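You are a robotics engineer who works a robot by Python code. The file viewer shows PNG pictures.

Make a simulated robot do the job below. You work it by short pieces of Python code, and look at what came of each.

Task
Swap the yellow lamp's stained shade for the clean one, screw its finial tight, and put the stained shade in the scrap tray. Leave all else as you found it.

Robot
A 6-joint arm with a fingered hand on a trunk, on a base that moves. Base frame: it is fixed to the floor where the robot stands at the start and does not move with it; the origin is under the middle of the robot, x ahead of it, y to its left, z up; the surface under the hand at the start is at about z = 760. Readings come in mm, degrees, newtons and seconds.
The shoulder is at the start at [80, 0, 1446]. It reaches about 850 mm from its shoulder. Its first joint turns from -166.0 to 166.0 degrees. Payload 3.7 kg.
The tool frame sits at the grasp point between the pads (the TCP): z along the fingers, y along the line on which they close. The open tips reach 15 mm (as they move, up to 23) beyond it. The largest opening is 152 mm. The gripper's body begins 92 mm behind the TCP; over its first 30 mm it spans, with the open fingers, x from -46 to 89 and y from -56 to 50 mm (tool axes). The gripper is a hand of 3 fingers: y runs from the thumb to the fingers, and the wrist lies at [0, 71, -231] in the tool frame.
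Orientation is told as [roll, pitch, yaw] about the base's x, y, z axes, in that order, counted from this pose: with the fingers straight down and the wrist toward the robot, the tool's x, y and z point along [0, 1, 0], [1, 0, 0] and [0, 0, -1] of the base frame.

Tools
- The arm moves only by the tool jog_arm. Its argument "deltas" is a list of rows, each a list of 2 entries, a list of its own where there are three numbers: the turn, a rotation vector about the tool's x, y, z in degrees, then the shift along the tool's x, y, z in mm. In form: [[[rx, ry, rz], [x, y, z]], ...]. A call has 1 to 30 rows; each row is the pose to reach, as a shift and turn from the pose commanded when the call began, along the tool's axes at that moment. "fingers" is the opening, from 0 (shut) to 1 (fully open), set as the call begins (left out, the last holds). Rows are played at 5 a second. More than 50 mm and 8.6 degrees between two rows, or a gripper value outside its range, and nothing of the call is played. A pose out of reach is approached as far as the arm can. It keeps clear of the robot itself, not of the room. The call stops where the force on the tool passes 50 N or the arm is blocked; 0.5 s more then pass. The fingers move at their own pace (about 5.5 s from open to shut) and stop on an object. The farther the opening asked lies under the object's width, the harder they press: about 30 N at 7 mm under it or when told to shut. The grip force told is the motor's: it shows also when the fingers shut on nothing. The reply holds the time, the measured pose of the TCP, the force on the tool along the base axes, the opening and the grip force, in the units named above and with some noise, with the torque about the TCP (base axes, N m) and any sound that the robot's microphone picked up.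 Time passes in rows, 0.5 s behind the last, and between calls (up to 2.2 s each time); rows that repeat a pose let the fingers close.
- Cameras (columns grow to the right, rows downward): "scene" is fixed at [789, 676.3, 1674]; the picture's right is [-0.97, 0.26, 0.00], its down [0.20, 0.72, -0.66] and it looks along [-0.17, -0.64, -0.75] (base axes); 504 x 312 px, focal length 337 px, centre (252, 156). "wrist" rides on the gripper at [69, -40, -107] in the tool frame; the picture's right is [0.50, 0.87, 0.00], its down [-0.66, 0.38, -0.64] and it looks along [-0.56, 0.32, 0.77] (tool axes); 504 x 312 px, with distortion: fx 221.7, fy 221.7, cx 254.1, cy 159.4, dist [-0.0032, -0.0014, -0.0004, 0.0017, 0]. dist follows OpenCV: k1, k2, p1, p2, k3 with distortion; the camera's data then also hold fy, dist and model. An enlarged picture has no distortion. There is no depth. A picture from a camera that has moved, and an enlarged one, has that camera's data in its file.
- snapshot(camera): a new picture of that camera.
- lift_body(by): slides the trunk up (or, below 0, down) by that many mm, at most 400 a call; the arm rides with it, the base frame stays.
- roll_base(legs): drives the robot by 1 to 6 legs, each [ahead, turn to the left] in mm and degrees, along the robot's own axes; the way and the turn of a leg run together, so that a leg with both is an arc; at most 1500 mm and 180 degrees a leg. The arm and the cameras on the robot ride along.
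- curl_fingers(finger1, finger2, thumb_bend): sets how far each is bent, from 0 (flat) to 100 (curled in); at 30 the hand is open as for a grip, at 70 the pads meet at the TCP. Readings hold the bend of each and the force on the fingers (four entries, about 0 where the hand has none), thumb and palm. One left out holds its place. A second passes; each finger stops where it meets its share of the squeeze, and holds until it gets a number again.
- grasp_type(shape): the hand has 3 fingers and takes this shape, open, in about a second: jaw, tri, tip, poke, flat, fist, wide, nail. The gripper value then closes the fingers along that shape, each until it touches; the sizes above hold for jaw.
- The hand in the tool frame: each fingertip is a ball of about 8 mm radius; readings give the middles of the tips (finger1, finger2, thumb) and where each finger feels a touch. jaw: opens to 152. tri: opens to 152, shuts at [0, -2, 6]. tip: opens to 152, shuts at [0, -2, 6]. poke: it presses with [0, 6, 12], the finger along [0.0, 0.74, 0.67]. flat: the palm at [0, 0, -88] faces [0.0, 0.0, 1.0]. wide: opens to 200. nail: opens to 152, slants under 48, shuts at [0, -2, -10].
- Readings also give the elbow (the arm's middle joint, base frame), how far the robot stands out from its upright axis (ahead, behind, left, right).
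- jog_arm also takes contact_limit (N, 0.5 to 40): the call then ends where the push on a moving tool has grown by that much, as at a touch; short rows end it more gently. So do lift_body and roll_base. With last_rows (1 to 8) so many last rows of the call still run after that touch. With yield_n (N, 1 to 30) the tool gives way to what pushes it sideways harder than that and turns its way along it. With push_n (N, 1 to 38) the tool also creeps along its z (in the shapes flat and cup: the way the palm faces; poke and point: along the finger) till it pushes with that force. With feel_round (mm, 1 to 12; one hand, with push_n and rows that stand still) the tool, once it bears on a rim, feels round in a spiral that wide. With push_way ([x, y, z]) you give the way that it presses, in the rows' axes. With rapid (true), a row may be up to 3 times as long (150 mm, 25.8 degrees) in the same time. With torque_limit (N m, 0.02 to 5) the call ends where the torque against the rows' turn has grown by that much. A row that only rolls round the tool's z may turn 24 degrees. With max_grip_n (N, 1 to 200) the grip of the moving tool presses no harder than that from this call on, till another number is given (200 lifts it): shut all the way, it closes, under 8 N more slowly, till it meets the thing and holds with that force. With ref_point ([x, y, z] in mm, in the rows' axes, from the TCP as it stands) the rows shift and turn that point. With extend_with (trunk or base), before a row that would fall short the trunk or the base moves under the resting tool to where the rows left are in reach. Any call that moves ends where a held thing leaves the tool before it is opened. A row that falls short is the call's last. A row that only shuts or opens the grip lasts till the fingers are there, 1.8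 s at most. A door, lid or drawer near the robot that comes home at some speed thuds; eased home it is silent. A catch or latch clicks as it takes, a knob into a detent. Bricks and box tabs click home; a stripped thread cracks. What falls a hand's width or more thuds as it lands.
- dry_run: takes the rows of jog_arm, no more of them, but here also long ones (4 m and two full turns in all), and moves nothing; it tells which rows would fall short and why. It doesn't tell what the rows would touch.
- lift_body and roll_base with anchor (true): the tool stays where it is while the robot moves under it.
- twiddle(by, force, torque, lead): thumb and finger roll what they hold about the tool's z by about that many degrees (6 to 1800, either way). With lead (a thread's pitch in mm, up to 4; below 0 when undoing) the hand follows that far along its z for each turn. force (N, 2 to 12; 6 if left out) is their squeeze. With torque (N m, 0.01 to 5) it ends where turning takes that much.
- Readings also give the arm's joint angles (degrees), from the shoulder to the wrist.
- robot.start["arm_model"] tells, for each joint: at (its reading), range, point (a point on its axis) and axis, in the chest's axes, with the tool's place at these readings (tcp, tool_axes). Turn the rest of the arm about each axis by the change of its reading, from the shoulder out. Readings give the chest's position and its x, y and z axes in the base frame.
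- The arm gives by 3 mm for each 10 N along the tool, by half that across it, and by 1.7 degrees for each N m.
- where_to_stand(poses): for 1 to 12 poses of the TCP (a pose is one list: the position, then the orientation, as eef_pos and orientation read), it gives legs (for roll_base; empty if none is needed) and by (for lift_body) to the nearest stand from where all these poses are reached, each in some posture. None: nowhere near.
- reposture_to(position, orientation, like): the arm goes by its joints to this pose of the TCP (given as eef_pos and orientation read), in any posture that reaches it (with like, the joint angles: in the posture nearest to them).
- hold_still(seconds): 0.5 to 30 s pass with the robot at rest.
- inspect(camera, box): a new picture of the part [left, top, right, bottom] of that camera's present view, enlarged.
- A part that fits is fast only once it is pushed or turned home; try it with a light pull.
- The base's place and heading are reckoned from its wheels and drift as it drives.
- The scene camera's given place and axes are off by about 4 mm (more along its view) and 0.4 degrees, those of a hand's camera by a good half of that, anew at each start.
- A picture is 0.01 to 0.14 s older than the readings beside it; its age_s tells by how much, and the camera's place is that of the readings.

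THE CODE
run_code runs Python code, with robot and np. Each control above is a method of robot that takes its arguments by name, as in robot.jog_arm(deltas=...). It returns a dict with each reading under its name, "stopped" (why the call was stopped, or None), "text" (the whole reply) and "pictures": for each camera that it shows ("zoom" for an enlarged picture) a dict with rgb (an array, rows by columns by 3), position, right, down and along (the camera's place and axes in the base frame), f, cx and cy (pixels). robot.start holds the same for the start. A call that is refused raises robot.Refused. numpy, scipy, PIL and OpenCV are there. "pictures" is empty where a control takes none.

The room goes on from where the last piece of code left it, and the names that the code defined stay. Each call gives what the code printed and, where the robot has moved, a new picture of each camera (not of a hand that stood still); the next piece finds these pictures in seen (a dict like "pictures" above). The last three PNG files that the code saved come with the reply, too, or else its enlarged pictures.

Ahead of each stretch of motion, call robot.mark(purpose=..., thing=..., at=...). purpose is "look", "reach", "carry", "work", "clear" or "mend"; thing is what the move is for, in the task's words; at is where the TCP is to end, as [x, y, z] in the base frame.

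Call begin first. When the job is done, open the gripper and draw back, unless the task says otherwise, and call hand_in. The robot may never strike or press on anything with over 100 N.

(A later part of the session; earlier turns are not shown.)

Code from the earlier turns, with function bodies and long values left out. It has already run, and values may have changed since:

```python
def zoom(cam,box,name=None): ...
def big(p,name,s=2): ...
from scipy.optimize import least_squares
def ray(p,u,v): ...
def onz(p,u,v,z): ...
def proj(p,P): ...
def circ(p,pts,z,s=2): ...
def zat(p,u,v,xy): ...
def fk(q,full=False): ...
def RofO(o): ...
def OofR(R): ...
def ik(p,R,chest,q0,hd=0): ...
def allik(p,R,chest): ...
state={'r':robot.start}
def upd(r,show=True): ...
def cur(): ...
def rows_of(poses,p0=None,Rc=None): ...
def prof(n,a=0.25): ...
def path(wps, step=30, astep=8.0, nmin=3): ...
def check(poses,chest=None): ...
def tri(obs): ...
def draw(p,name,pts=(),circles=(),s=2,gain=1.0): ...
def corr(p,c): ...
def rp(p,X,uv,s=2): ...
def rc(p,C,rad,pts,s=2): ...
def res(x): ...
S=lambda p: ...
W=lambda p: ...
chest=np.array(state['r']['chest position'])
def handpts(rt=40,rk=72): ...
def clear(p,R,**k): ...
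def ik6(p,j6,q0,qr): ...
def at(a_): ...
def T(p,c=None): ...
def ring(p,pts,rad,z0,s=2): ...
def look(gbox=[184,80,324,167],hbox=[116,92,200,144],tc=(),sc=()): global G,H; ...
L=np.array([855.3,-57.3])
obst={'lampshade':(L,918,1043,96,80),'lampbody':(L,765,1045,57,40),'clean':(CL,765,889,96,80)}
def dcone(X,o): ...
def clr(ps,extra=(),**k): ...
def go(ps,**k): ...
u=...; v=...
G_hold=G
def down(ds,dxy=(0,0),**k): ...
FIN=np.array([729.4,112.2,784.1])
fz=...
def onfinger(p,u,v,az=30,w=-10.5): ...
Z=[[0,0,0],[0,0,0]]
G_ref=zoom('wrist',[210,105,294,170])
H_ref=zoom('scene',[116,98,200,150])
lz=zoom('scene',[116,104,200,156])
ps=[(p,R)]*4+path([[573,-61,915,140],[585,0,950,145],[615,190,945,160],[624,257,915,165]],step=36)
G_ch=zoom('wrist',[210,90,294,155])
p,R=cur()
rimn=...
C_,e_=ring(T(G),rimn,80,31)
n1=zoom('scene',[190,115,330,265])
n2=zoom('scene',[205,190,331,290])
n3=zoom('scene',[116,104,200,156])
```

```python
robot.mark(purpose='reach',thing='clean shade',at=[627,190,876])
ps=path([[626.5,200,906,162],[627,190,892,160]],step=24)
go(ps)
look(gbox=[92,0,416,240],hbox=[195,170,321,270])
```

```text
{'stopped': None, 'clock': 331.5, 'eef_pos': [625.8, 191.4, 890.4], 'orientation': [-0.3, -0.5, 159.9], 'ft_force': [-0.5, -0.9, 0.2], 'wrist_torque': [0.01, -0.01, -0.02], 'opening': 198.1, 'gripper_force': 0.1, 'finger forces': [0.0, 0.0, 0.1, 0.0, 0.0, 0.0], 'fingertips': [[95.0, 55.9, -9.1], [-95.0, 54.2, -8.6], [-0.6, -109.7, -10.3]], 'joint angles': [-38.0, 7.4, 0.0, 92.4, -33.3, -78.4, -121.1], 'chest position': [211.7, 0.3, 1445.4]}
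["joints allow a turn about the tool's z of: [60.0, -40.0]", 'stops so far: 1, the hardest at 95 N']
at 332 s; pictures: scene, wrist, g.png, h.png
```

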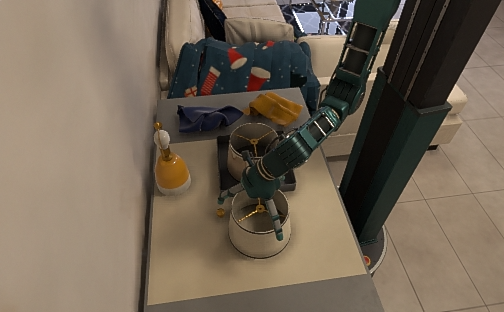

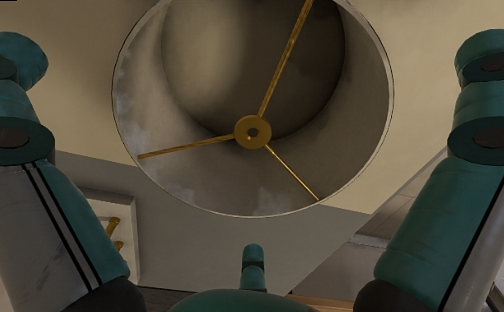

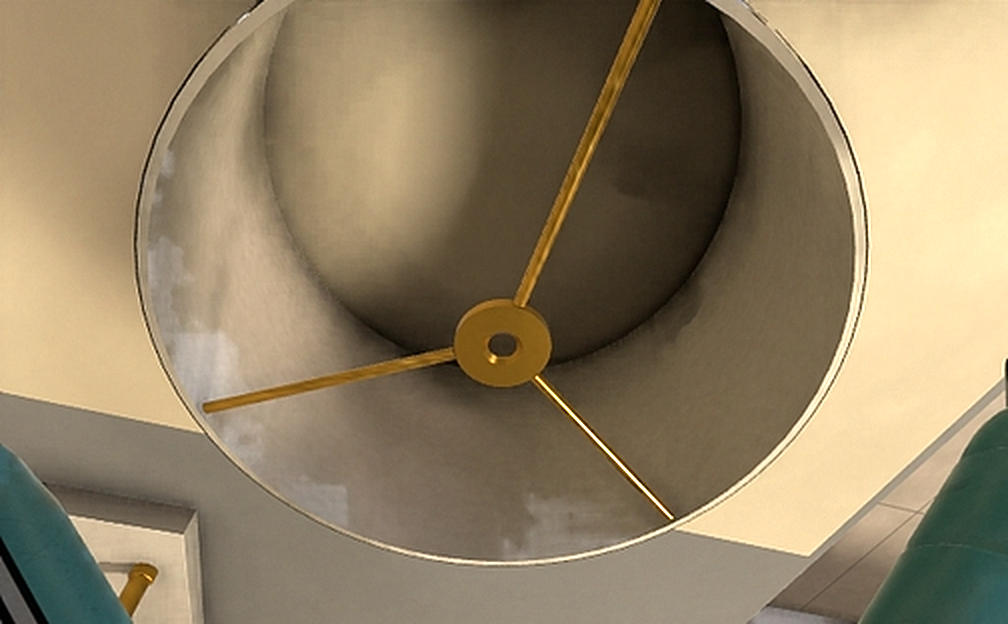

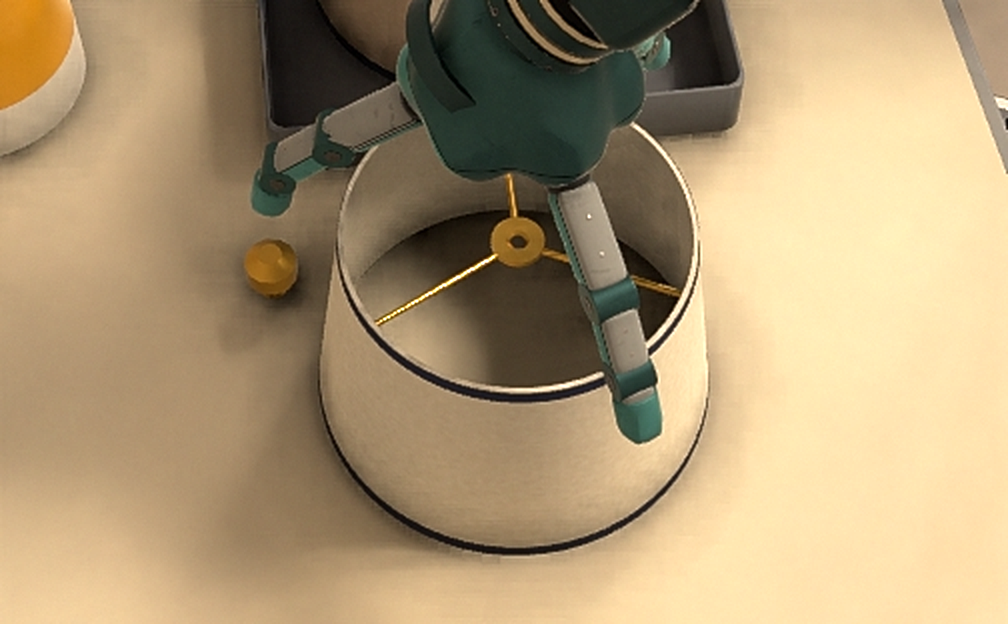

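```python
p,R=cur()
rimn=[(136,240),(150,150),(190,75),(152,340),(200,430),(280,502),(380,550),(500,567),(620,549),(725,500),(805,428),(852,338),(867,240),(852,150),(812,72)]
C_,e_=ring(T(G),rimn,80,5);print('rim',C_,e_,p+R@C_)
X=onz(T(G),503/2,346/2,13.5);print(X,p+R@X)
tg=(p+R@X+p+R@C_)/2
ps=path([[tg[0],tg[1],877,160]],step=8)
go(ps)
r=upd(robot.jog_arm(deltas=[Z]*4,fingers=0.7,max_grip_n=7))
look(gbox=[92,0,416,240],hbox=[195,170,321,270])
```

```text
rim [ 1.45 -0.99  4.19] 0.7815519513661684 [626.2  189.73 886.19]
[ 1.24 -0.48 13.5 ] [625.74 190.17 876.89]
{'stopped': None, 'clock': 332.5, 'eef_pos': [626.8, 189.4, 877.9], 'orientation': [0.2, 0.1, 160.1], 'ft_force': [-0.4, -0.8, -0.5], 'wrist_torque': [-0.01, -0.03, -0.01], 'opening': 198.1, 'gripper_force': 0.0, 'finger forces': [0.0, 0.0, 0.0, 0.0, 0.0, 0.0], 'fingertips': [[95.0, 55.9, -9.1], [-95.0, 54.2, -8.6], [-0.6, -109.7, -10.3]], 'joint angles': [-38.1, 7.4, 0.0, 89.5, -34.4, -76.1, -119.5], 'chest position': [211.6, 0.3, 1445.4]}
["joints allow a turn about the tool's z of: [70.0, -40.0]", 'stops so far: 1, the hardest at 95 N']
{'stopped': None, 'clock': 334.5, 'eef_pos': [626.5, 189.8, 878.4], 'orientation': [0.2, 0.1, 160.1], 'ft_force': [-1.3, 1.1, 0.8], 'wrist_torque': [-0.04, 0.08, 0.0], 'opening': 159.2, 'gripper_force': 6.8, 'finger forces': [5.5, 5.8, 0.0, 0.0, 2.5, 0.0], 'fingertips': [[75.2, 43.4, 4.0], [-75.7, 43.0, 2.9], [-0.4, -87.3, 4.8]], 'joint angles': [-38.2, 7.5, 0.0, 89.5, -34.4, -76.2, -119.6], 'chest position': [211.3, 0.4, 1445.4]}
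['mean force: [-0.54, 0.18, 0.3]', 'touch: [[69.7, 39.0, -0.9], [-69.1, 39.7, -0.6], [0.6, -79.9, 0.5]]', "joints allow a turn about the tool's z of: [70.0, -40.0]", 'stops so far: 1, the hardest at 95 N']
at 335 s; pictures: scene, wrist, g.png, h.png
```

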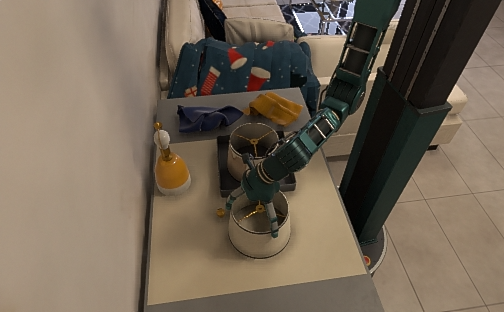

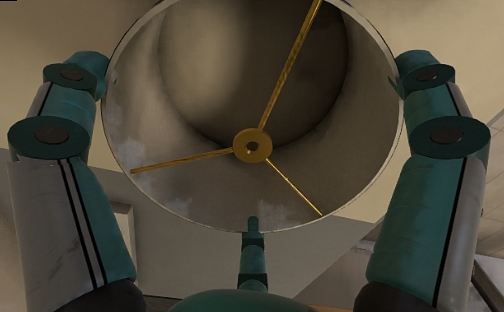

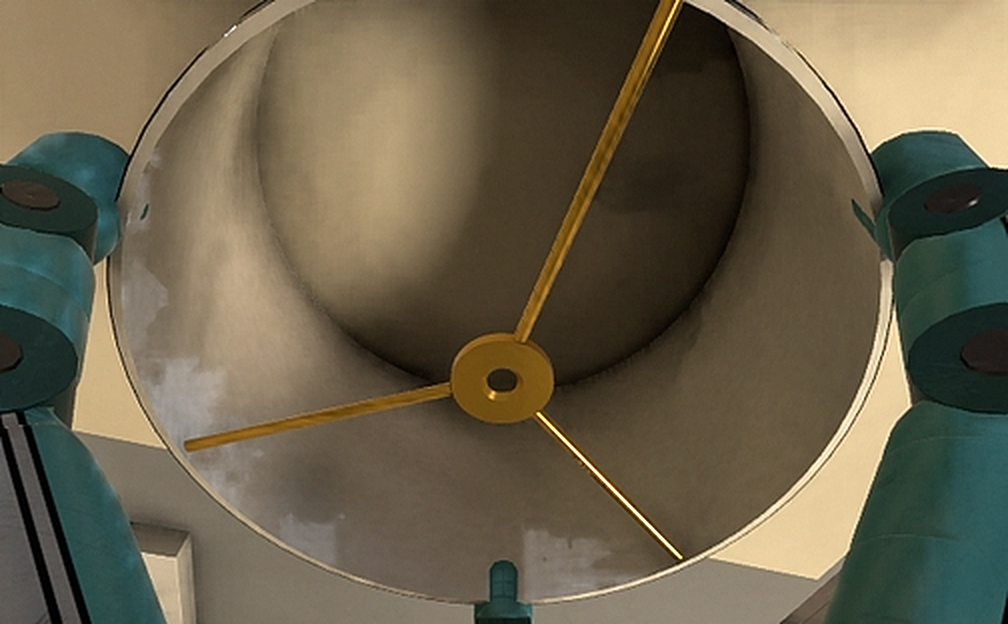

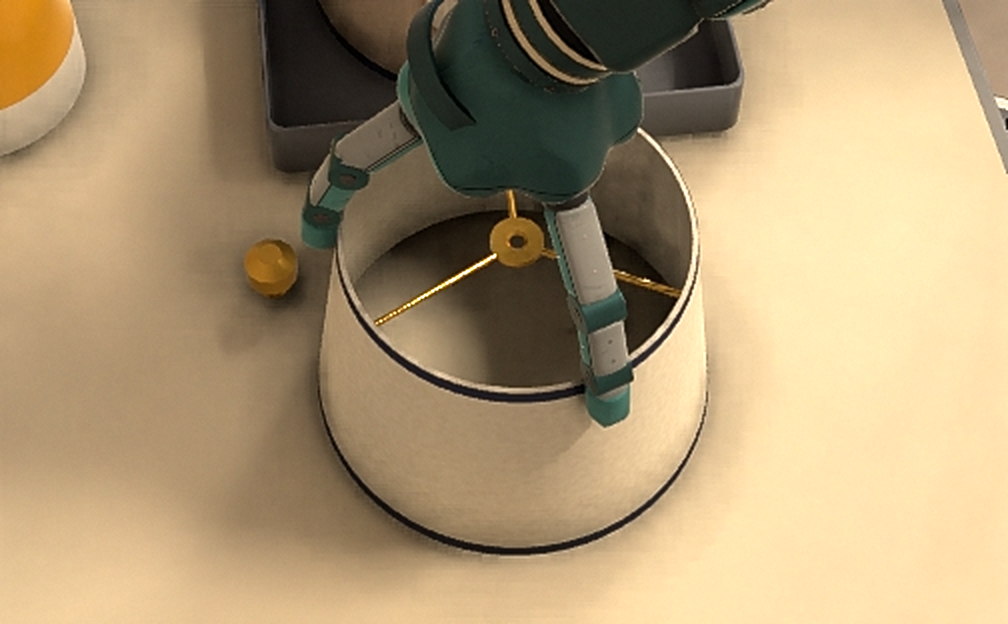

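```python
G_grip=G
ps=path([[627,190,925,160],[680,160,1070,158],[738,92,1170,152],[800,-10,1179,135],[830,-50,1145,121],[842,-55,1100,115],[851,-56.5,1060,113]],step=32,astep=6)
q=np.array(state['r']['joint angles']);worst=0;mc=1e9
harp=[np.r_[L,1042]]+[np.r_[L+s_*42*np.array([np.cos(np.radians(85)),np.sin(np.radians(85))]),z] for s_ in (-1,1) for z in (1020,980,940)]
for (P0,_),(P1,R_) in zip(ps[:-1],ps[1:]):
    q,e_=ik(P1,R_,chest,q);worst=max(worst,e_)
    for t in np.linspace(0,1,8):
        P_=P0+(P1-P0)*t
        for Hh in harp:
            z=np.clip(Hh[2],P_[2]-118,P_[2]+7);rad=95-15*(z-P_[2]+118)/125
            mc=min(mc,np.hypot(np.linalg.norm(Hh[:2]-P_[:2])-rad,Hh[2]-z))
print(len(ps),worst,mc)
if worst<1 and mc>12:
    robot.mark(purpose='carry',thing='clean shade',at=[855,-57,1035])
    go(ps)
    look(gbox=[210,105,294,170],hbox=[116,98,200,150])
```

```text
27 9.260820082157077e-12 18.378319063922167
{'stopped': None, 'clock': 340.2, 'eef_pos': [851.4, -57.7, 1059.6], 'orientation': [0.1, 0.2, 113.0], 'ft_force': [-0.7, -0.5, -2.2], 'wrist_torque': [-0.01, 0.02, -0.01], 'opening': 155.5, 'gripper_force': 7.2, 'finger forces': [5.4, 5.3, 0.0, 0.0, 3.2, 0.1], 'fingertips': [[75.4, 43.0, 4.0], [-75.7, 43.0, 2.9], [-0.4, -87.3, 4.8]], 'joint angles': [-0.6, 46.8, 0.0, 62.5, -36.8, -91.3, -119.1], 'chest position': [212.0, 0.3, 1445.4]}
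['touch: [[70.4, 38.3, -0.2], [-68.1, 40.2, -0.7], [1.7, -80.2, 1.3]]', "joints allow a turn about the tool's z of: [40.0, -50.0]", 'stops so far: 1, the hardest at 95 N']
at 340 s; pictures: scene, wrist, g.png, h.png
```

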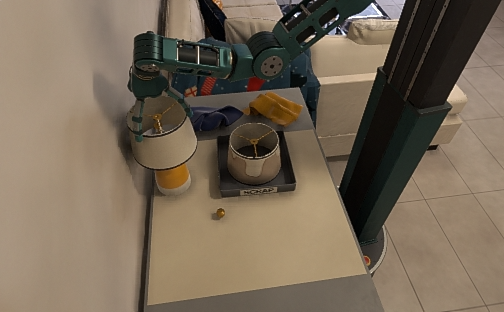

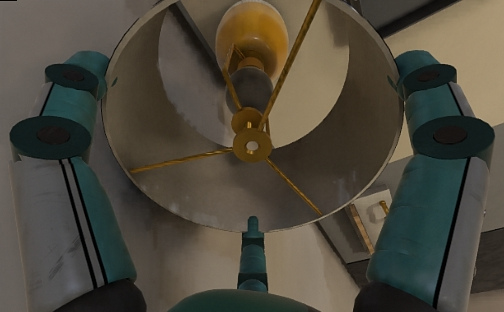

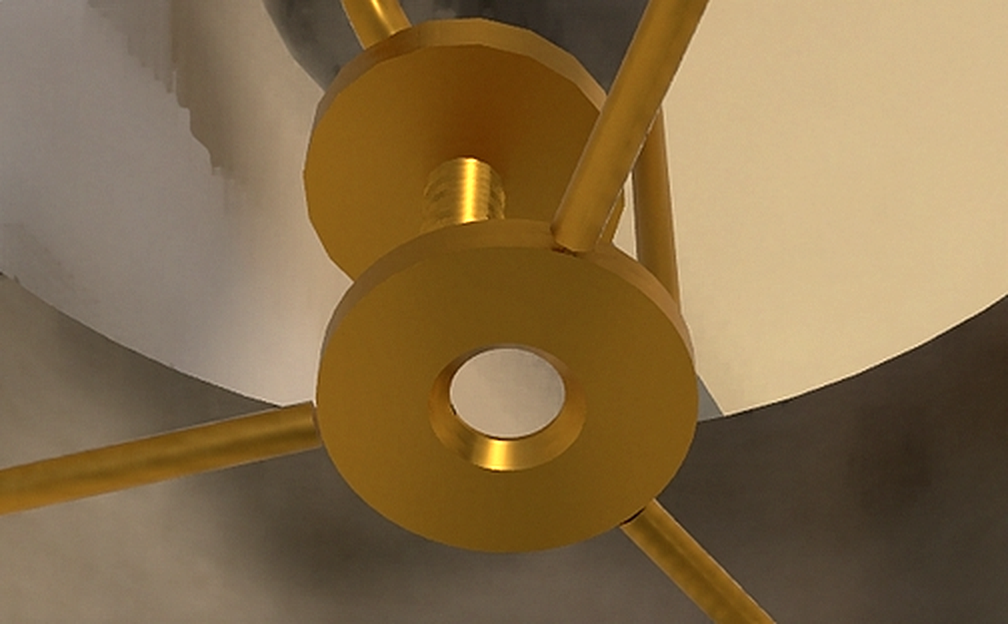

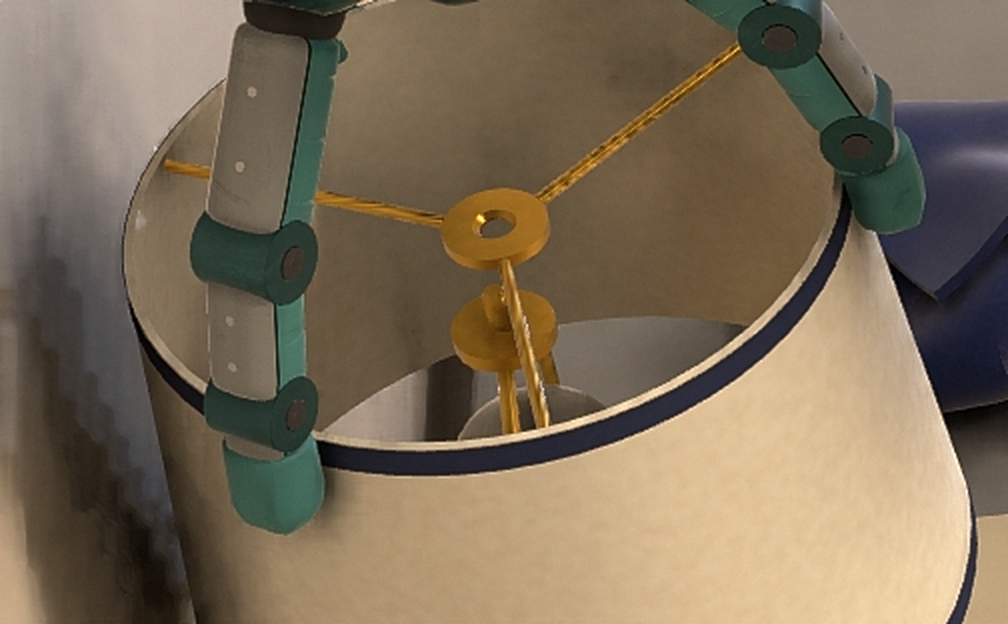

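```python
SAD=onz(S(lz),503/2,257/2,1030.5)
def rel(Gp,hubw,sadw,Hp,hubs,zh=0.5):
    p,R=cur();Ht=onz(T(Gp),hubw[0]/2,hubw[1]/2,zh)
    def f_(d_): return np.r_[rp(T(Gp),Ht+R.T@d_,sadw)/3,rp(S(Hp),SAD-d_,hubs)/1.2]
    s_=least_squares(f_,[0,0,-25.]);return s_.x,s_.fun,Ht
print(SAD,rel(G,(507.5,408),(465,192),H,(494,224)))
print('ref',rel(G_ref,(483,413),(516,212),H_ref,(473,243)))
print('hub ring',ring(T(G),[(317,410),(345,318),(420,262),(507,244),(640,290),(697,400),(670,478),(600,532),(507,552),(410,530),(345,480)],13,0))
print('saddle ring',ring(T(G),[(304,178),(318,120),(362,72),(425,48),(490,46),(550,63),(316,236),(350,277),(625,195)],13,28))
```

```text
[ 855.55  -56.87 1030.5 ] (array([  4.58,   0.43, -31.35]), array([ 0.34, -0.21,  0.46,  0.06]), array([-0.69,  0.31,  0.5 ]))
ref (array([ -1.13,   1.94, -25.57]), array([ 0.56, -0.35,  0.8 ,  0.09]), array([-1.8 , -0.84,  0.5 ]))
hub ring (array([-6.59,  3.55,  9.55]), np.float64(0.10846318899710639))
saddle ring (array([-10.69,   1.73,  42.44]), np.float64(0.15667958474895727))
at 340 s; pictures: none, as the robot has not moved
```

```python
def nudge(vs,**k):
    p,R=cur();return upd(robot.jog_arm(deltas=rows_of([(p+np.array(v_),R) for v_ in vs]),**k))
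nudge([[1.5,0.1,-3],[3.5,0.2,-8],[4.4,0.25,-12]])
look(gbox=[210,105,294,170],hbox=[116,98,200,150])
```

```text
{'stopped': None, 'clock': 341.3, 'eef_pos': [855.2, -56.5, 1048.2], 'orientation': [0.1, 0.2, 113.0], 'ft_force': [-0.4, -0.4, -1.6], 'wrist_torque': [-0.04, 0.0, 0.01], 'opening': 155.6, 'gripper_force': 6.4, 'finger forces': [5.4, 5.4, 0.0, 0.0, 3.2, 0.0], 'fingertips': [[75.4, 43.0, 4.0], [-75.7, 43.0, 2.9], [-0.4, -87.3, 4.8]], 'joint angles': [-0.7, 47.1, 0.0, 59.1, -36.8, -88.9, -117.2], 'chest position': [212.0, 0.2, 1445.4]}
['touch: [[70.0, 39.6, -0.2], [-68.2, 40.1, -0.1], [0.6, -80.5, 1.0]]', "joints allow a turn about the tool's z of: [40.0, -50.0]", 'stops so far: 1, the hardest at 95 N']
at 341 s; pictures: scene, wrist, g.png, h.png
```

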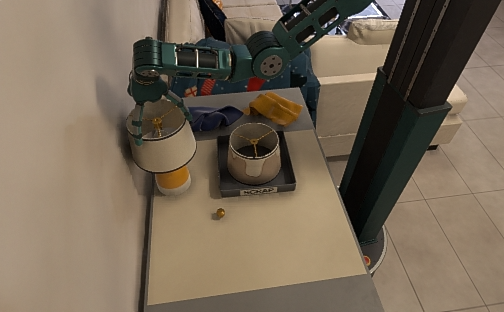

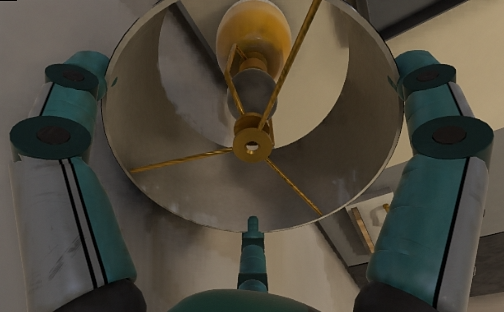

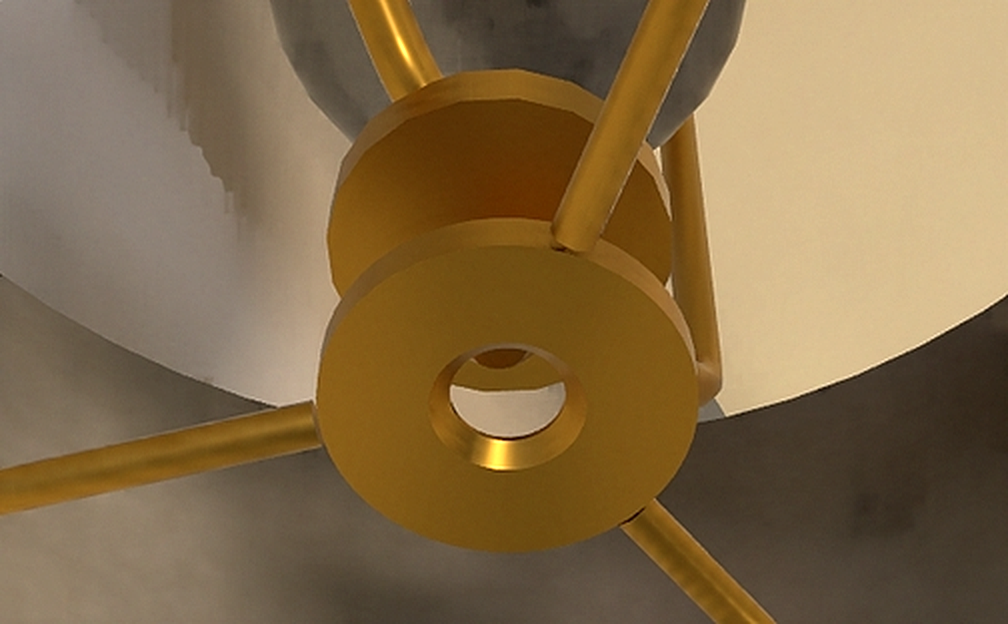

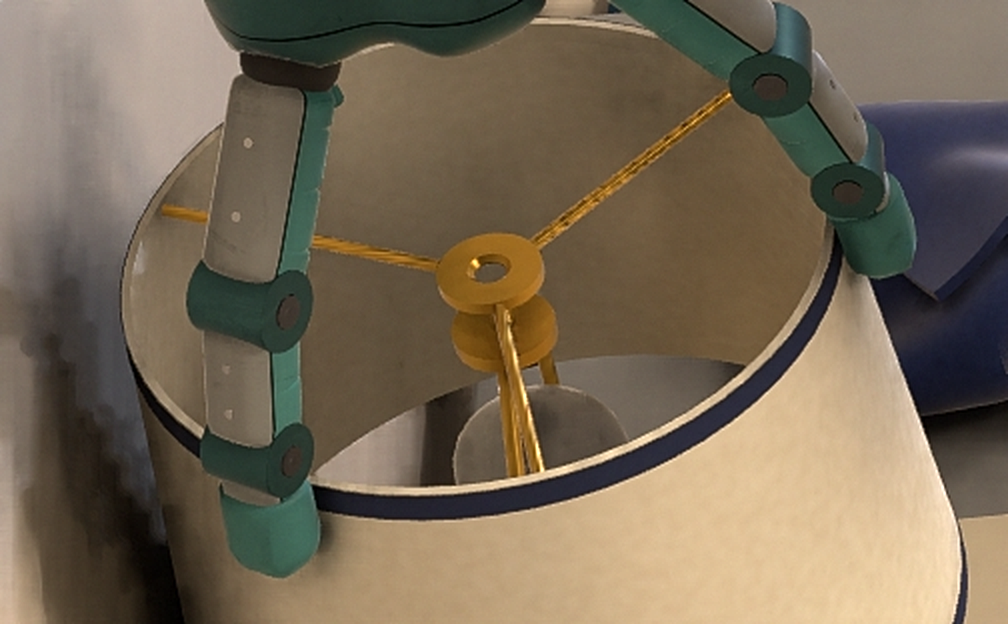

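```python
d_,e_,Ht=rel(G,(507.5,408),(500.5,252),H,(489,269));print(d_,e_)
if np.linalg.norm(d_[:2])<2:
    r=down([2,3.5,5,6.5,8,9.5,11,12.5,13.5,14.5,15.5,16.5,17.5,18.5],dxy=d_[:2],contact_limit=3)
    look(gbox=[210,105,294,170],hbox=[116,98,200,150])
```

```text
[  0.76  -0.01 -18.84] [ 0.16 -0.1   0.23  0.03]
{'stopped': "stopped in row 14: the force on the tool changed by as much as was asked; the commanded pose now lies on the row's line, as far along as the tool got", 'clock': 344.5, 'eef_pos': [854.6, -55.2, 1033.5], 'orientation': [0.1, 0.2, 113.0], 'ft_force': [-0.4, 0.2, 0.4], 'wrist_torque': [-0.04, 0.0, -0.04], 'opening': 155.0, 'gripper_force': 6.6, 'finger forces': [5.4, 5.3, 0.1, 0.0, 3.3, 0.1], 'fingertips': [[75.4, 43.0, 4.0], [-75.7, 43.0, 2.9], [-0.4, -87.3, 4.8]], 'joint angles': [-0.7, 47.0, 0.0, 56.2, -36.9, -86.5, -115.4], 'chest position': [211.7, 0.3, 1445.4]}
['touch: [[70.1, 39.1, -0.8], [-68.8, 39.7, 0.3], [1.1, -79.6, 0.1]]', "joints allow a turn about the tool's z of: [30.0, -50.0]", 'stops so far: 1, the hardest at 95 N', "stopped in row 14: the force on the tool changed by as much as was asked; the commanded pose now lies on the row's line, as far along as the tool got"]
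at 345 s; pictures: scene, wrist, g.png, h.png
```

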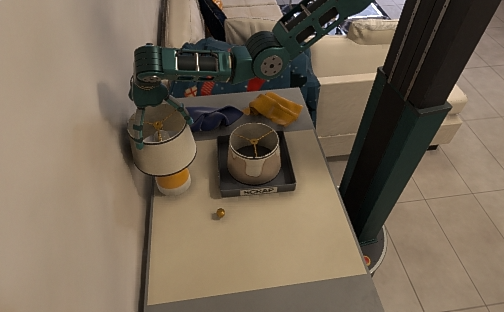

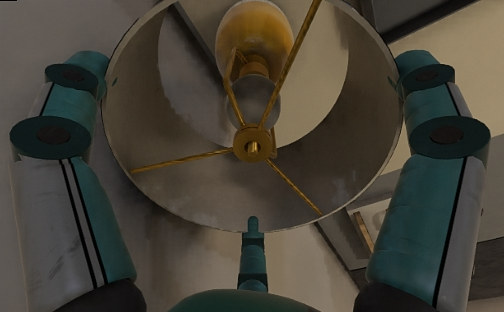

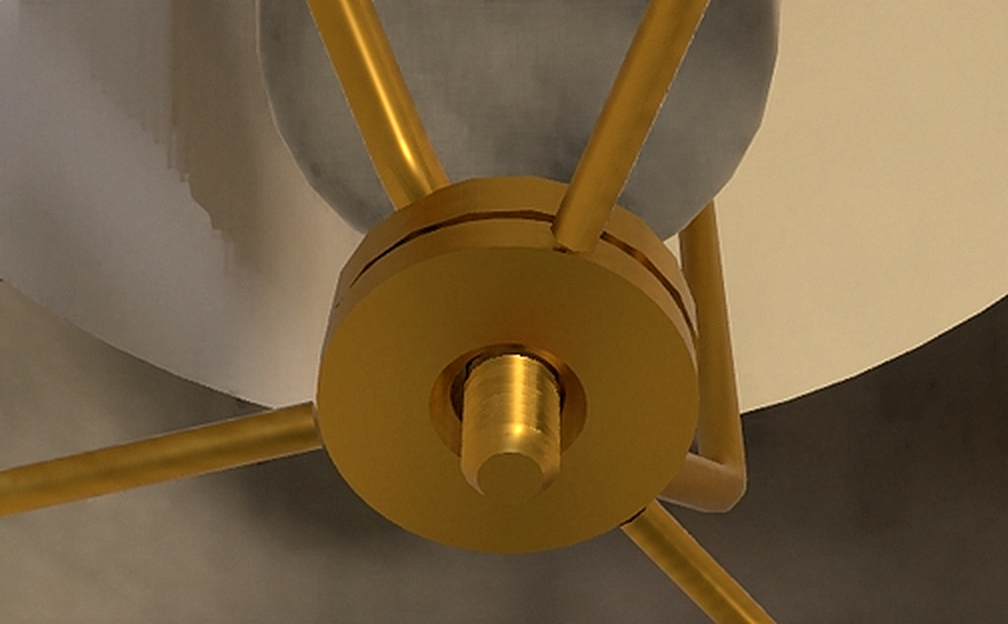

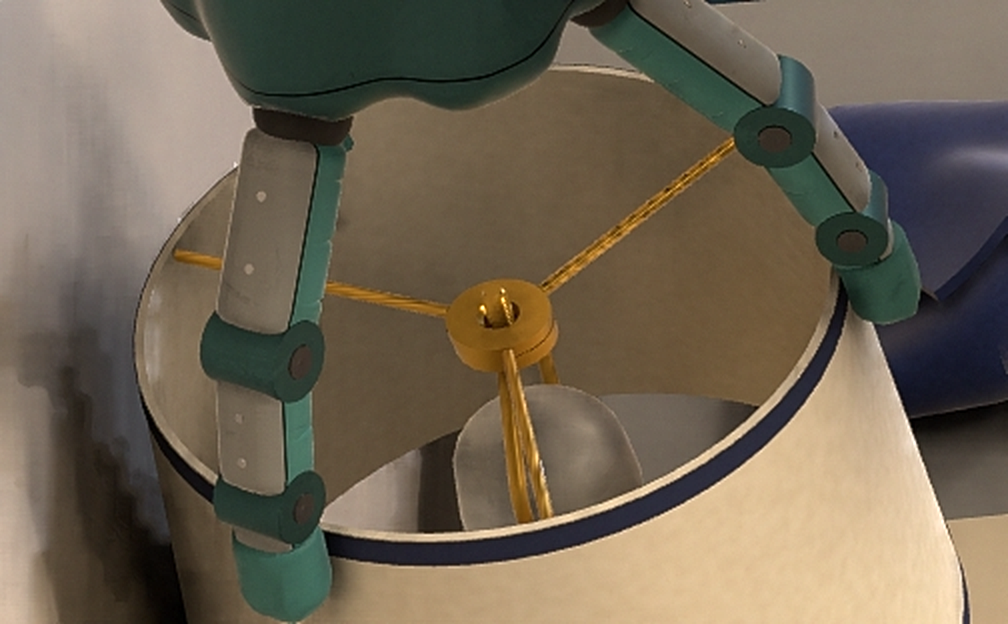

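```python
G_seat2=G;H_seat2=H
p,R=cur();P_seat=p.copy()
robot.mark(purpose='clear',thing='clean shade',at=[845,-45,1082])
ps=[(p,R)]*5+path([[p[0],p[1],1060,113],[845,-45,1082,115]],step=18)
go(ps,fingers=0.96)
fz2=zoom('scene',[u-42,v-22,u+42,v+30]);print('finial view change',np.abs(fz2['rgb'].astype(float)-fz['rgb'])[110:190,220:290].mean())
draw(S(fz2),'st.png',[[*FIN[:2],791]],[([*FIN[:2],761],7.5)],gain=1.5)
robot.mark(purpose='reach',thing='finial',at=[729.4,112.2,784.5])
upd(robot.grasp_type(shape='tip'))
look(gbox=[92,0,416,240],hbox=[116,98,200,150])
```

```text
{'stopped': None, 'clock': 347.7, 'eef_pos': [845.7, -47.9, 1082.2], 'orientation': [-0.5, 0.1, 114.8], 'ft_force': [0.5, -0.6, 0.3], 'wrist_torque': [-0.01, 0.0, 0.01], 'opening': 192.9, 'gripper_force': 0.0, 'finger forces': [0.0, 0.0, 0.0, 0.1, 0.1, 0.0], 'fingertips': [[91.4, 52.1, -7.0], [-90.9, 51.8, -7.0], [0.4, -104.2, -8.2]], 'joint angles': [-1.4, 46.0, 0.0, 68.9, -36.2, -95.0, -122.8], 'chest position': [211.3, 0.6, 1445.4]}
["joints allow a turn about the tool's z of: [60.0, -50.0]", 'stops so far: 1, the hardest at 95 N']
finial view change 3.931547619047619
{'stopped': None, 'clock': 348.6, 'eef_pos': [845.8, -47.3, 1081.7], 'orientation': [-0.4, 0.0, 114.7], 'ft_force': [-0.2, 0.4, -0.2], 'wrist_torque': [0.01, 0.02, 0.01], 'opening': 152.0, 'gripper_force': 0.0, 'finger forces': [0.0, 0.0, 0.0, 0.0, 0.0, 0.0], 'fingertips': [[74.5, 42.7, 6.2], [-74.0, 43.4, 4.7], [0.1, -83.9, 6.2]], 'joint angles': [-1.4, 46.2, 0.0, 68.6, -36.2, -95.0, -122.8], 'chest position': [211.8, 0.2, 1445.4]}
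['stops so far: 1, the hardest at 95 N']
at 349 s; pictures: scene, wrist, st.png, g.png, h.png
```

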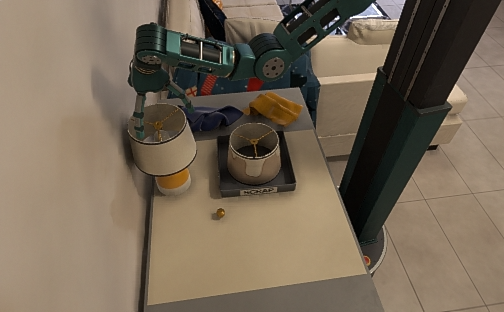

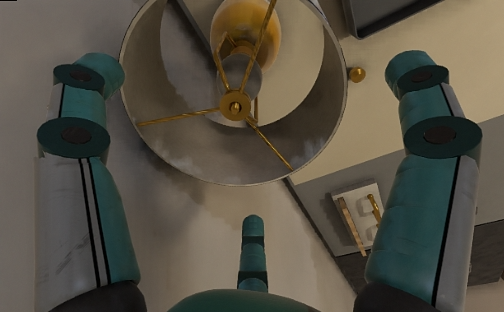

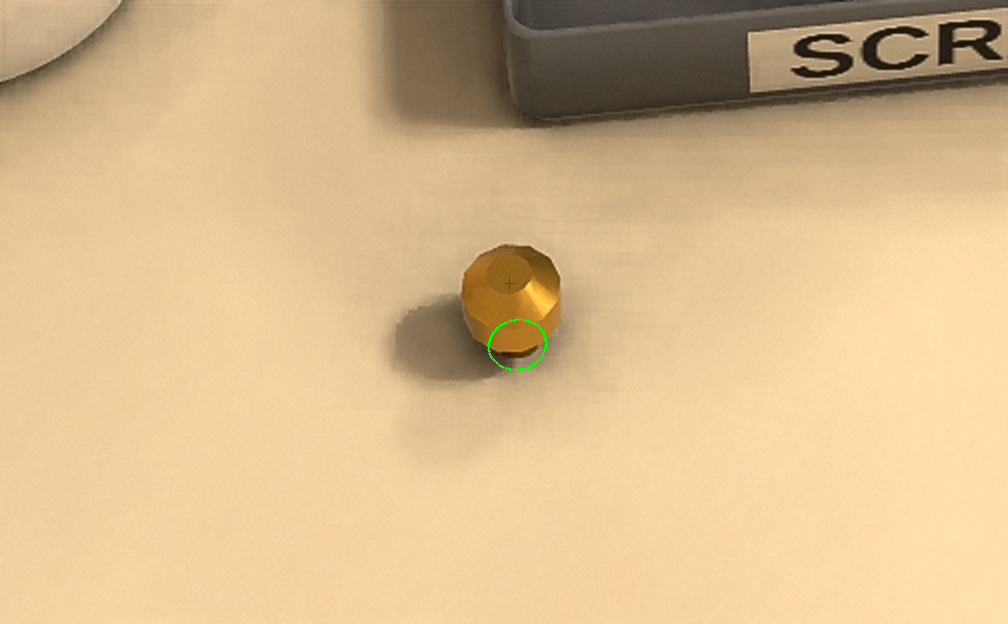

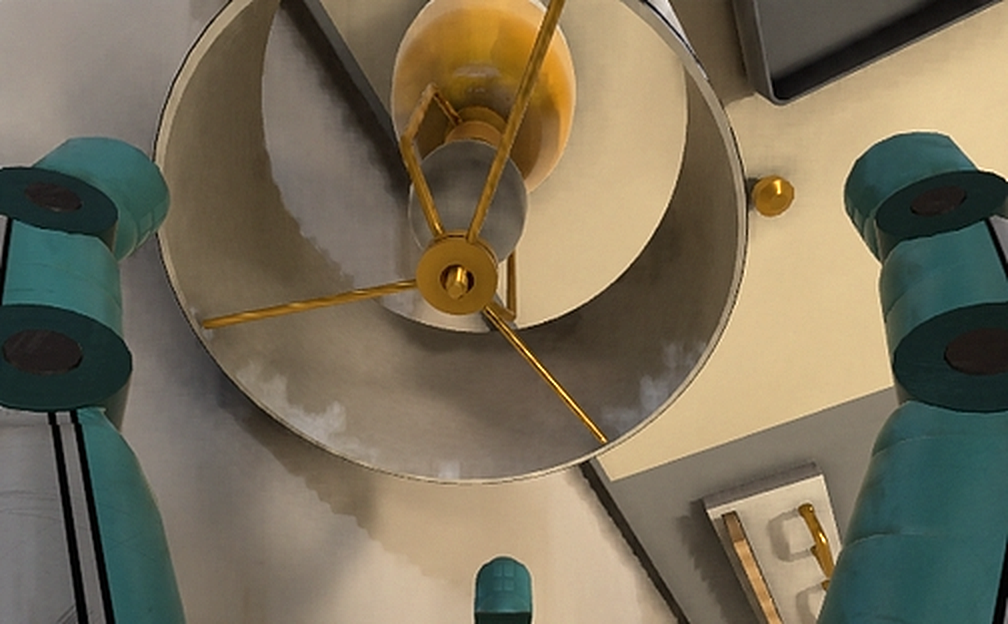

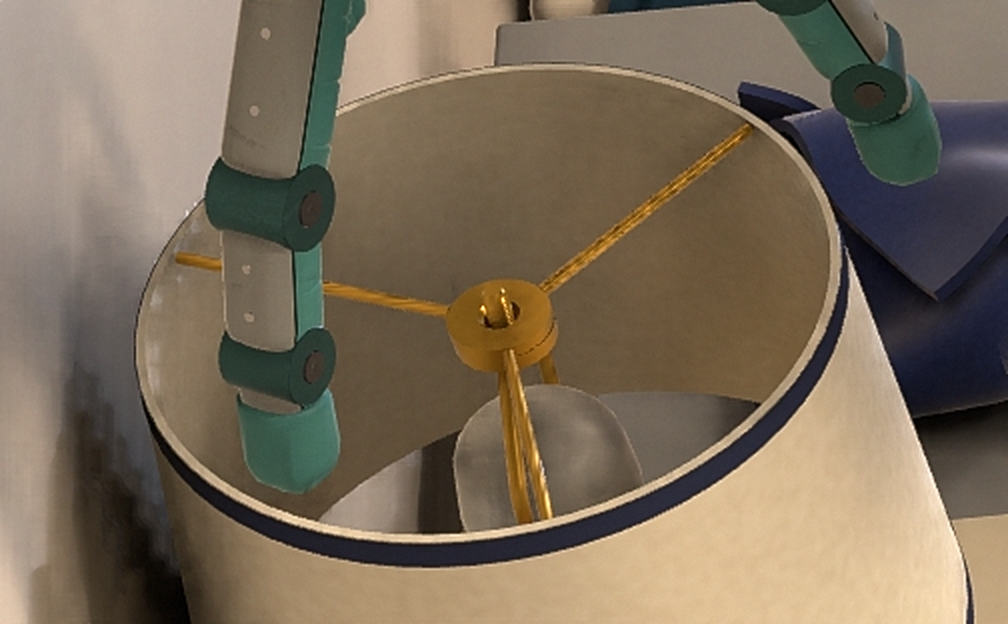

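```python
del obst['clean'];obst['stained']=(np.array([573,-62.]),765,893,96,80)
ps=path([[790,30,1092,124],[735,106,1040,136],[729,113,920,142],[729.4,112.2,812,143.4]],step=30)
cc=clr(ps[:9],rt=75,rk=80);cc2=clr(ps[9:],rt=55,rk=70);print(len(ps),cc,cc2)
if min(cc.values())>12 and min(cc2.values())>12:
    go(ps,fingers=0.3)
    look(gbox=[184,70,324,157],hbox=[u-42,v-30,u+42,v+22],tc=[([0,0,21],6),([0,0,27],13)])
```

```text
20 {'lampshade': 18, 'lampbody': 26, 'stained': 171, 'wall': 52} {'lampshade': 34, 'lampbody': 77, 'stained': 71, 'wall': 169}
{'stopped': None, 'clock': 353.1, 'eef_pos': [729.5, 112.6, 812.8], 'orientation': [0.1, 0.1, 143.6], 'ft_force': [0.5, 0.2, 1.0], 'wrist_torque': [0.02, 0.0, 0.02], 'opening': 45.1, 'gripper_force': 0.0, 'finger forces': [0.0, 0.0, 0.0, 0.0, 0.1, 0.1], 'fingertips': [[26.1, 15.0, 6.4], [-27.1, 14.0, 6.3], [-0.6, -32.5, 6.6]], 'joint angles': [-21.7, 22.9, 0.0, 52.1, -40.1, -58.5, -105.1], 'chest position': [211.7, 0.3, 1445.4]}
["joints allow a turn about the tool's z of: [30.0, -40.0]", 'stops so far: 1, the hardest at 95 N']
at 353 s; pictures: scene, wrist, g.png, h.png
```

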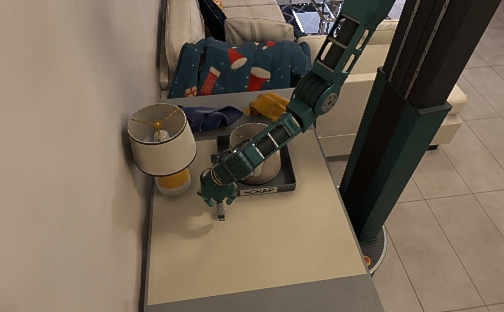

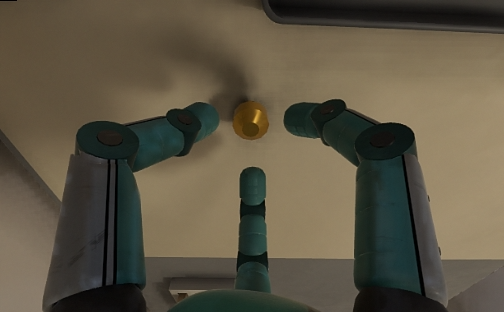

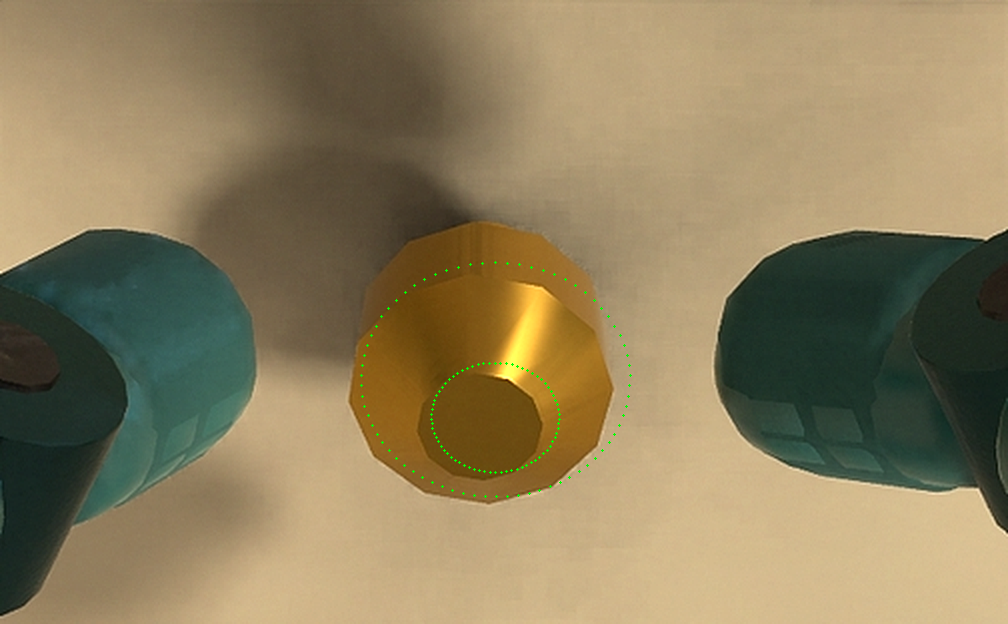

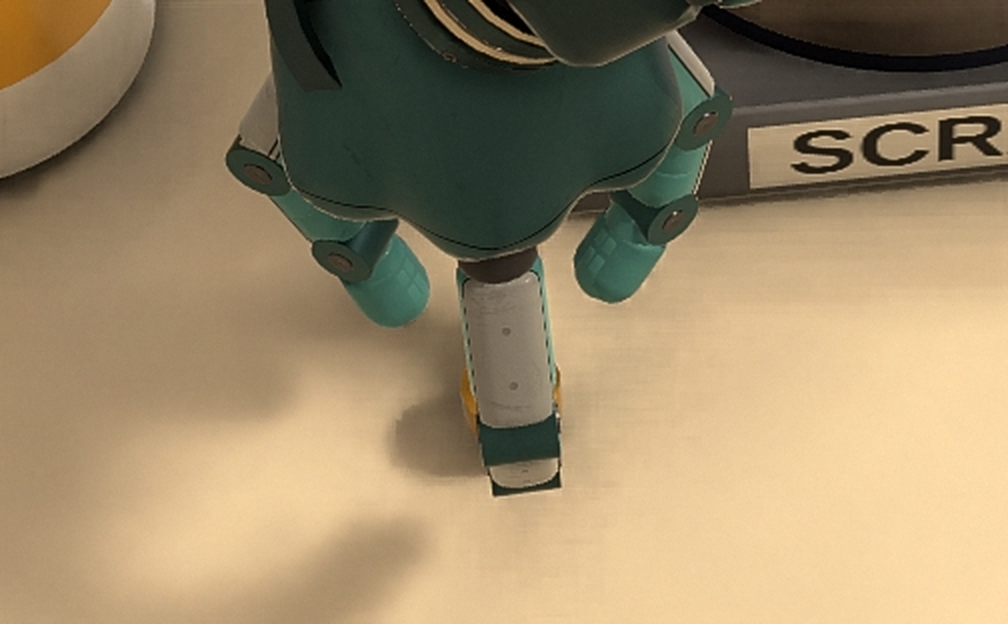

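```python
p,R=cur()
X=onz(T(G),480/2,427/2,22);X0=onz(T(G_hold),488/2,527/2,-6.5);print(X,X0)
dd=R@np.r_[(X-X0)[:2],0];print(dd)
nudge([[dd[0]*.5,dd[1]*.5,-6],[dd[0],dd[1],-16],[dd[0],dd[1],-24],[dd[0],dd[1],-28.3]],fingers=0.25)
r=upd(robot.jog_arm(deltas=[Z]*3,fingers=0.08,max_grip_n=7.5))
look(hbox=[u-42,v-30,u+42,v+22],tc=[([*X0[:2],-6.5],6),([*X0[:2],-.5],13),([*X0[:2],23.5],7)])
```

```text
[-2.06 -0.47 22.  ] [-0.02 -0.47 -6.5 ]
[ 1.21  1.65 -0.  ]
{'stopped': None, 'clock': 354.4, 'eef_pos': [729.6, 113.4, 783.5], 'orientation': [0.1, 0.1, 143.6], 'ft_force': [0.2, 0.5, -0.2], 'wrist_torque': [-0.01, -0.04, -0.02], 'opening': 38.9, 'gripper_force': 0.1, 'finger forces': [0.0, 0.0, 0.0, 0.1, 0.0, 0.0], 'fingertips': [[22.9, 13.9, 5.4], [-23.7, 13.9, 6.5], [-0.2, -27.6, 5.6]], 'joint angles': [-22.0, 28.1, 0.0, 35.7, -45.6, -50.4, -95.5], 'chest position': [211.8, 0.4, 1445.4]}
["joints allow a turn about the tool's z of: [10.0, -40.0]", 'stops so far: 1, the hardest at 95 N']
{'stopped': None, 'clock': 355.6, 'eef_pos': [727.0, 114.2, 782.5], 'orientation': [0.1, 0.1, 143.6], 'ft_force': [-0.1, 0.3, 0.1], 'wrist_torque': [0.0, -0.01, 0.0], 'opening': 23.6, 'gripper_force': 5.1, 'finger forces': [4.5, 3.7, 0.0, 0.0, 4.3, 0.0], 'fingertips': [[17.1, 10.0, 5.9], [-17.3, 9.4, 6.0], [-0.6, -18.7, 7.0]], 'joint angles': [-22.1, 27.9, 0.0, 36.0, -45.5, -50.5, -95.5], 'chest position': [211.7, 0.3, 1445.4]}
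['mean force: [0.12, -0.17, 0.19]', 'touch: [[11.1, 6.0, 6.0], [-11.1, 5.7, 5.8], [0.2, -12.5, 5.9]]', "joints allow a turn about the tool's z of: [10.0, -40.0]", 'stops so far: 1, the hardest at 95 N']
at 356 s; pictures: scene, wrist, g.png, h.png
```

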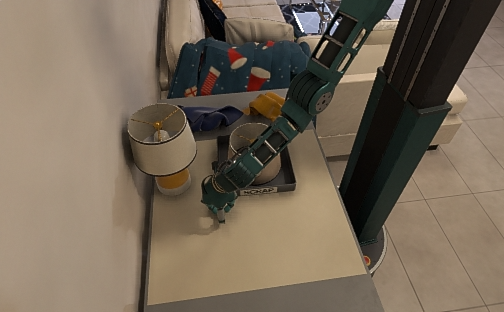

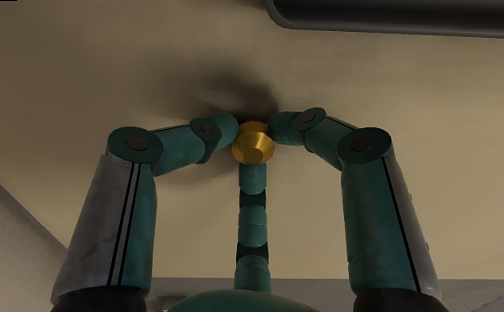

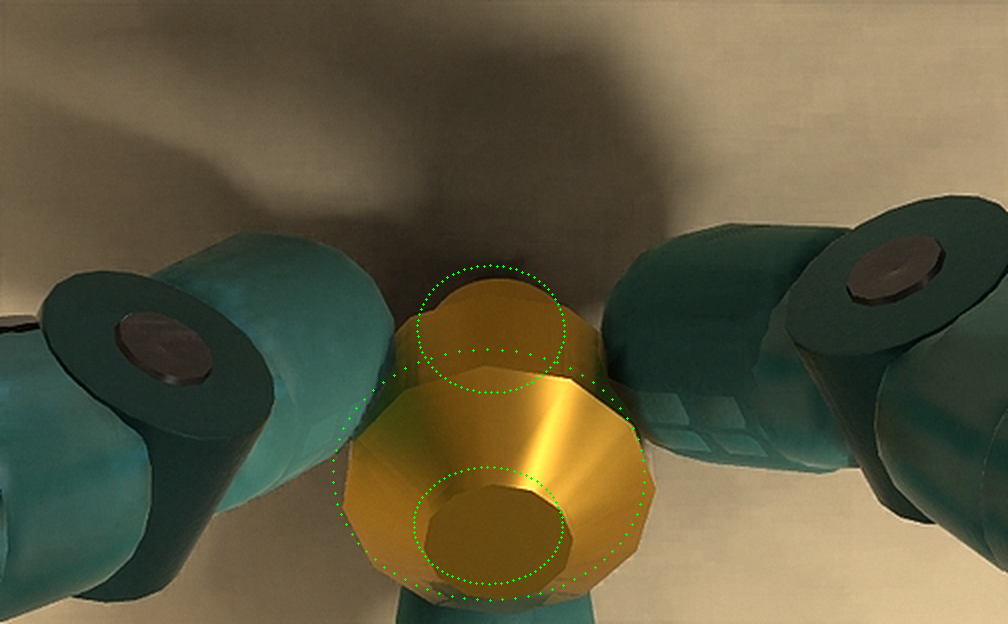

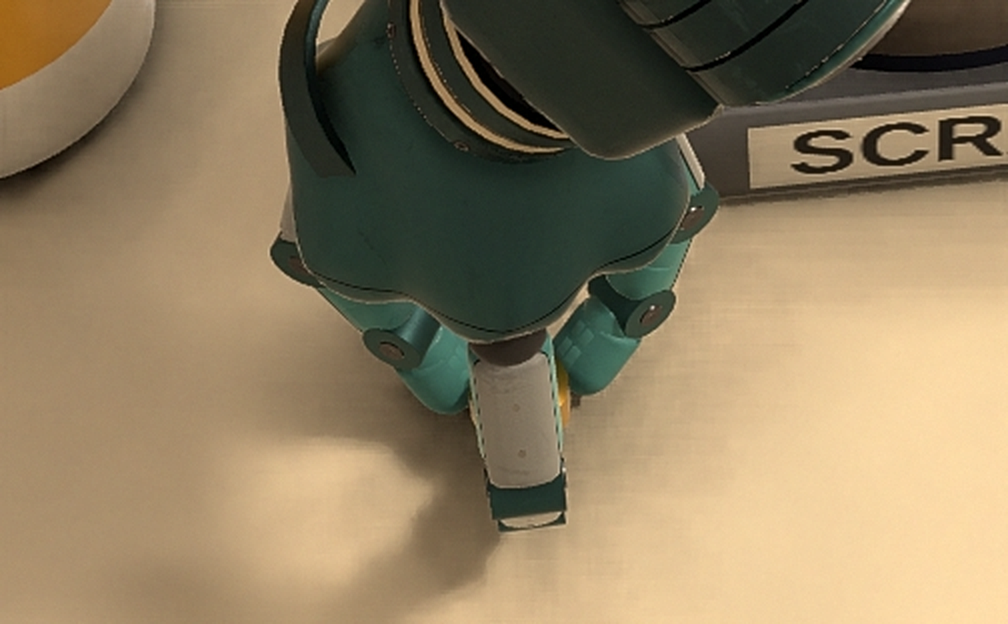

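```python
p,R=cur()
ps=path([[728,114,830,143.4],[730,112,940,140],[740,100,1050,132],[805,10,1102,116],[848,-49,1092,106],[855.3,-56.7,1078,105]],step=34)
cc=clr(ps[:-3],rt=20,rk=58);print(len(ps),cc)
if min(cc.values())>12:
    robot.mark(purpose='carry',thing='finial',at=[855.3,-56.7,1060])
    go(ps)
    look(gbox=[204,92,300,168],hbox=[116,92,200,144])
```

```text
20 {'lampshade': 36, 'lampbody': 34, 'stained': 66, 'wall': 55}
{'stopped': None, 'clock': 360.1, 'eef_pos': [859.2, -57.4, 1078.9], 'orientation': [0.2, -0.2, 105.1], 'ft_force': [0.4, -0.3, -1.4], 'wrist_torque': [-0.03, 0.05, -0.03], 'opening': 22.5, 'gripper_force': 7.8, 'finger forces': [6.7, 5.5, 0.0, 0.0, 6.4, 0.1], 'fingertips': [[17.1, 10.0, 5.9], [-16.4, 8.0, 5.4], [-0.6, -18.7, 7.0]], 'joint angles': [-0.7, 51.6, 0.0, 56.4, -38.6, -95.2, -112.4], 'chest position': [211.8, 0.2, 1445.4]}
['touch: [[11.7, 5.7, 5.7], [-10.8, 6.3, 6.5], [0.8, -13.2, 6.1]]', "joints allow a turn about the tool's z of: [30.0, -60.0]", 'stops so far: 1, the hardest at 95 N']
at 360 s; pictures: scene, wrist, g.png, h.png
```

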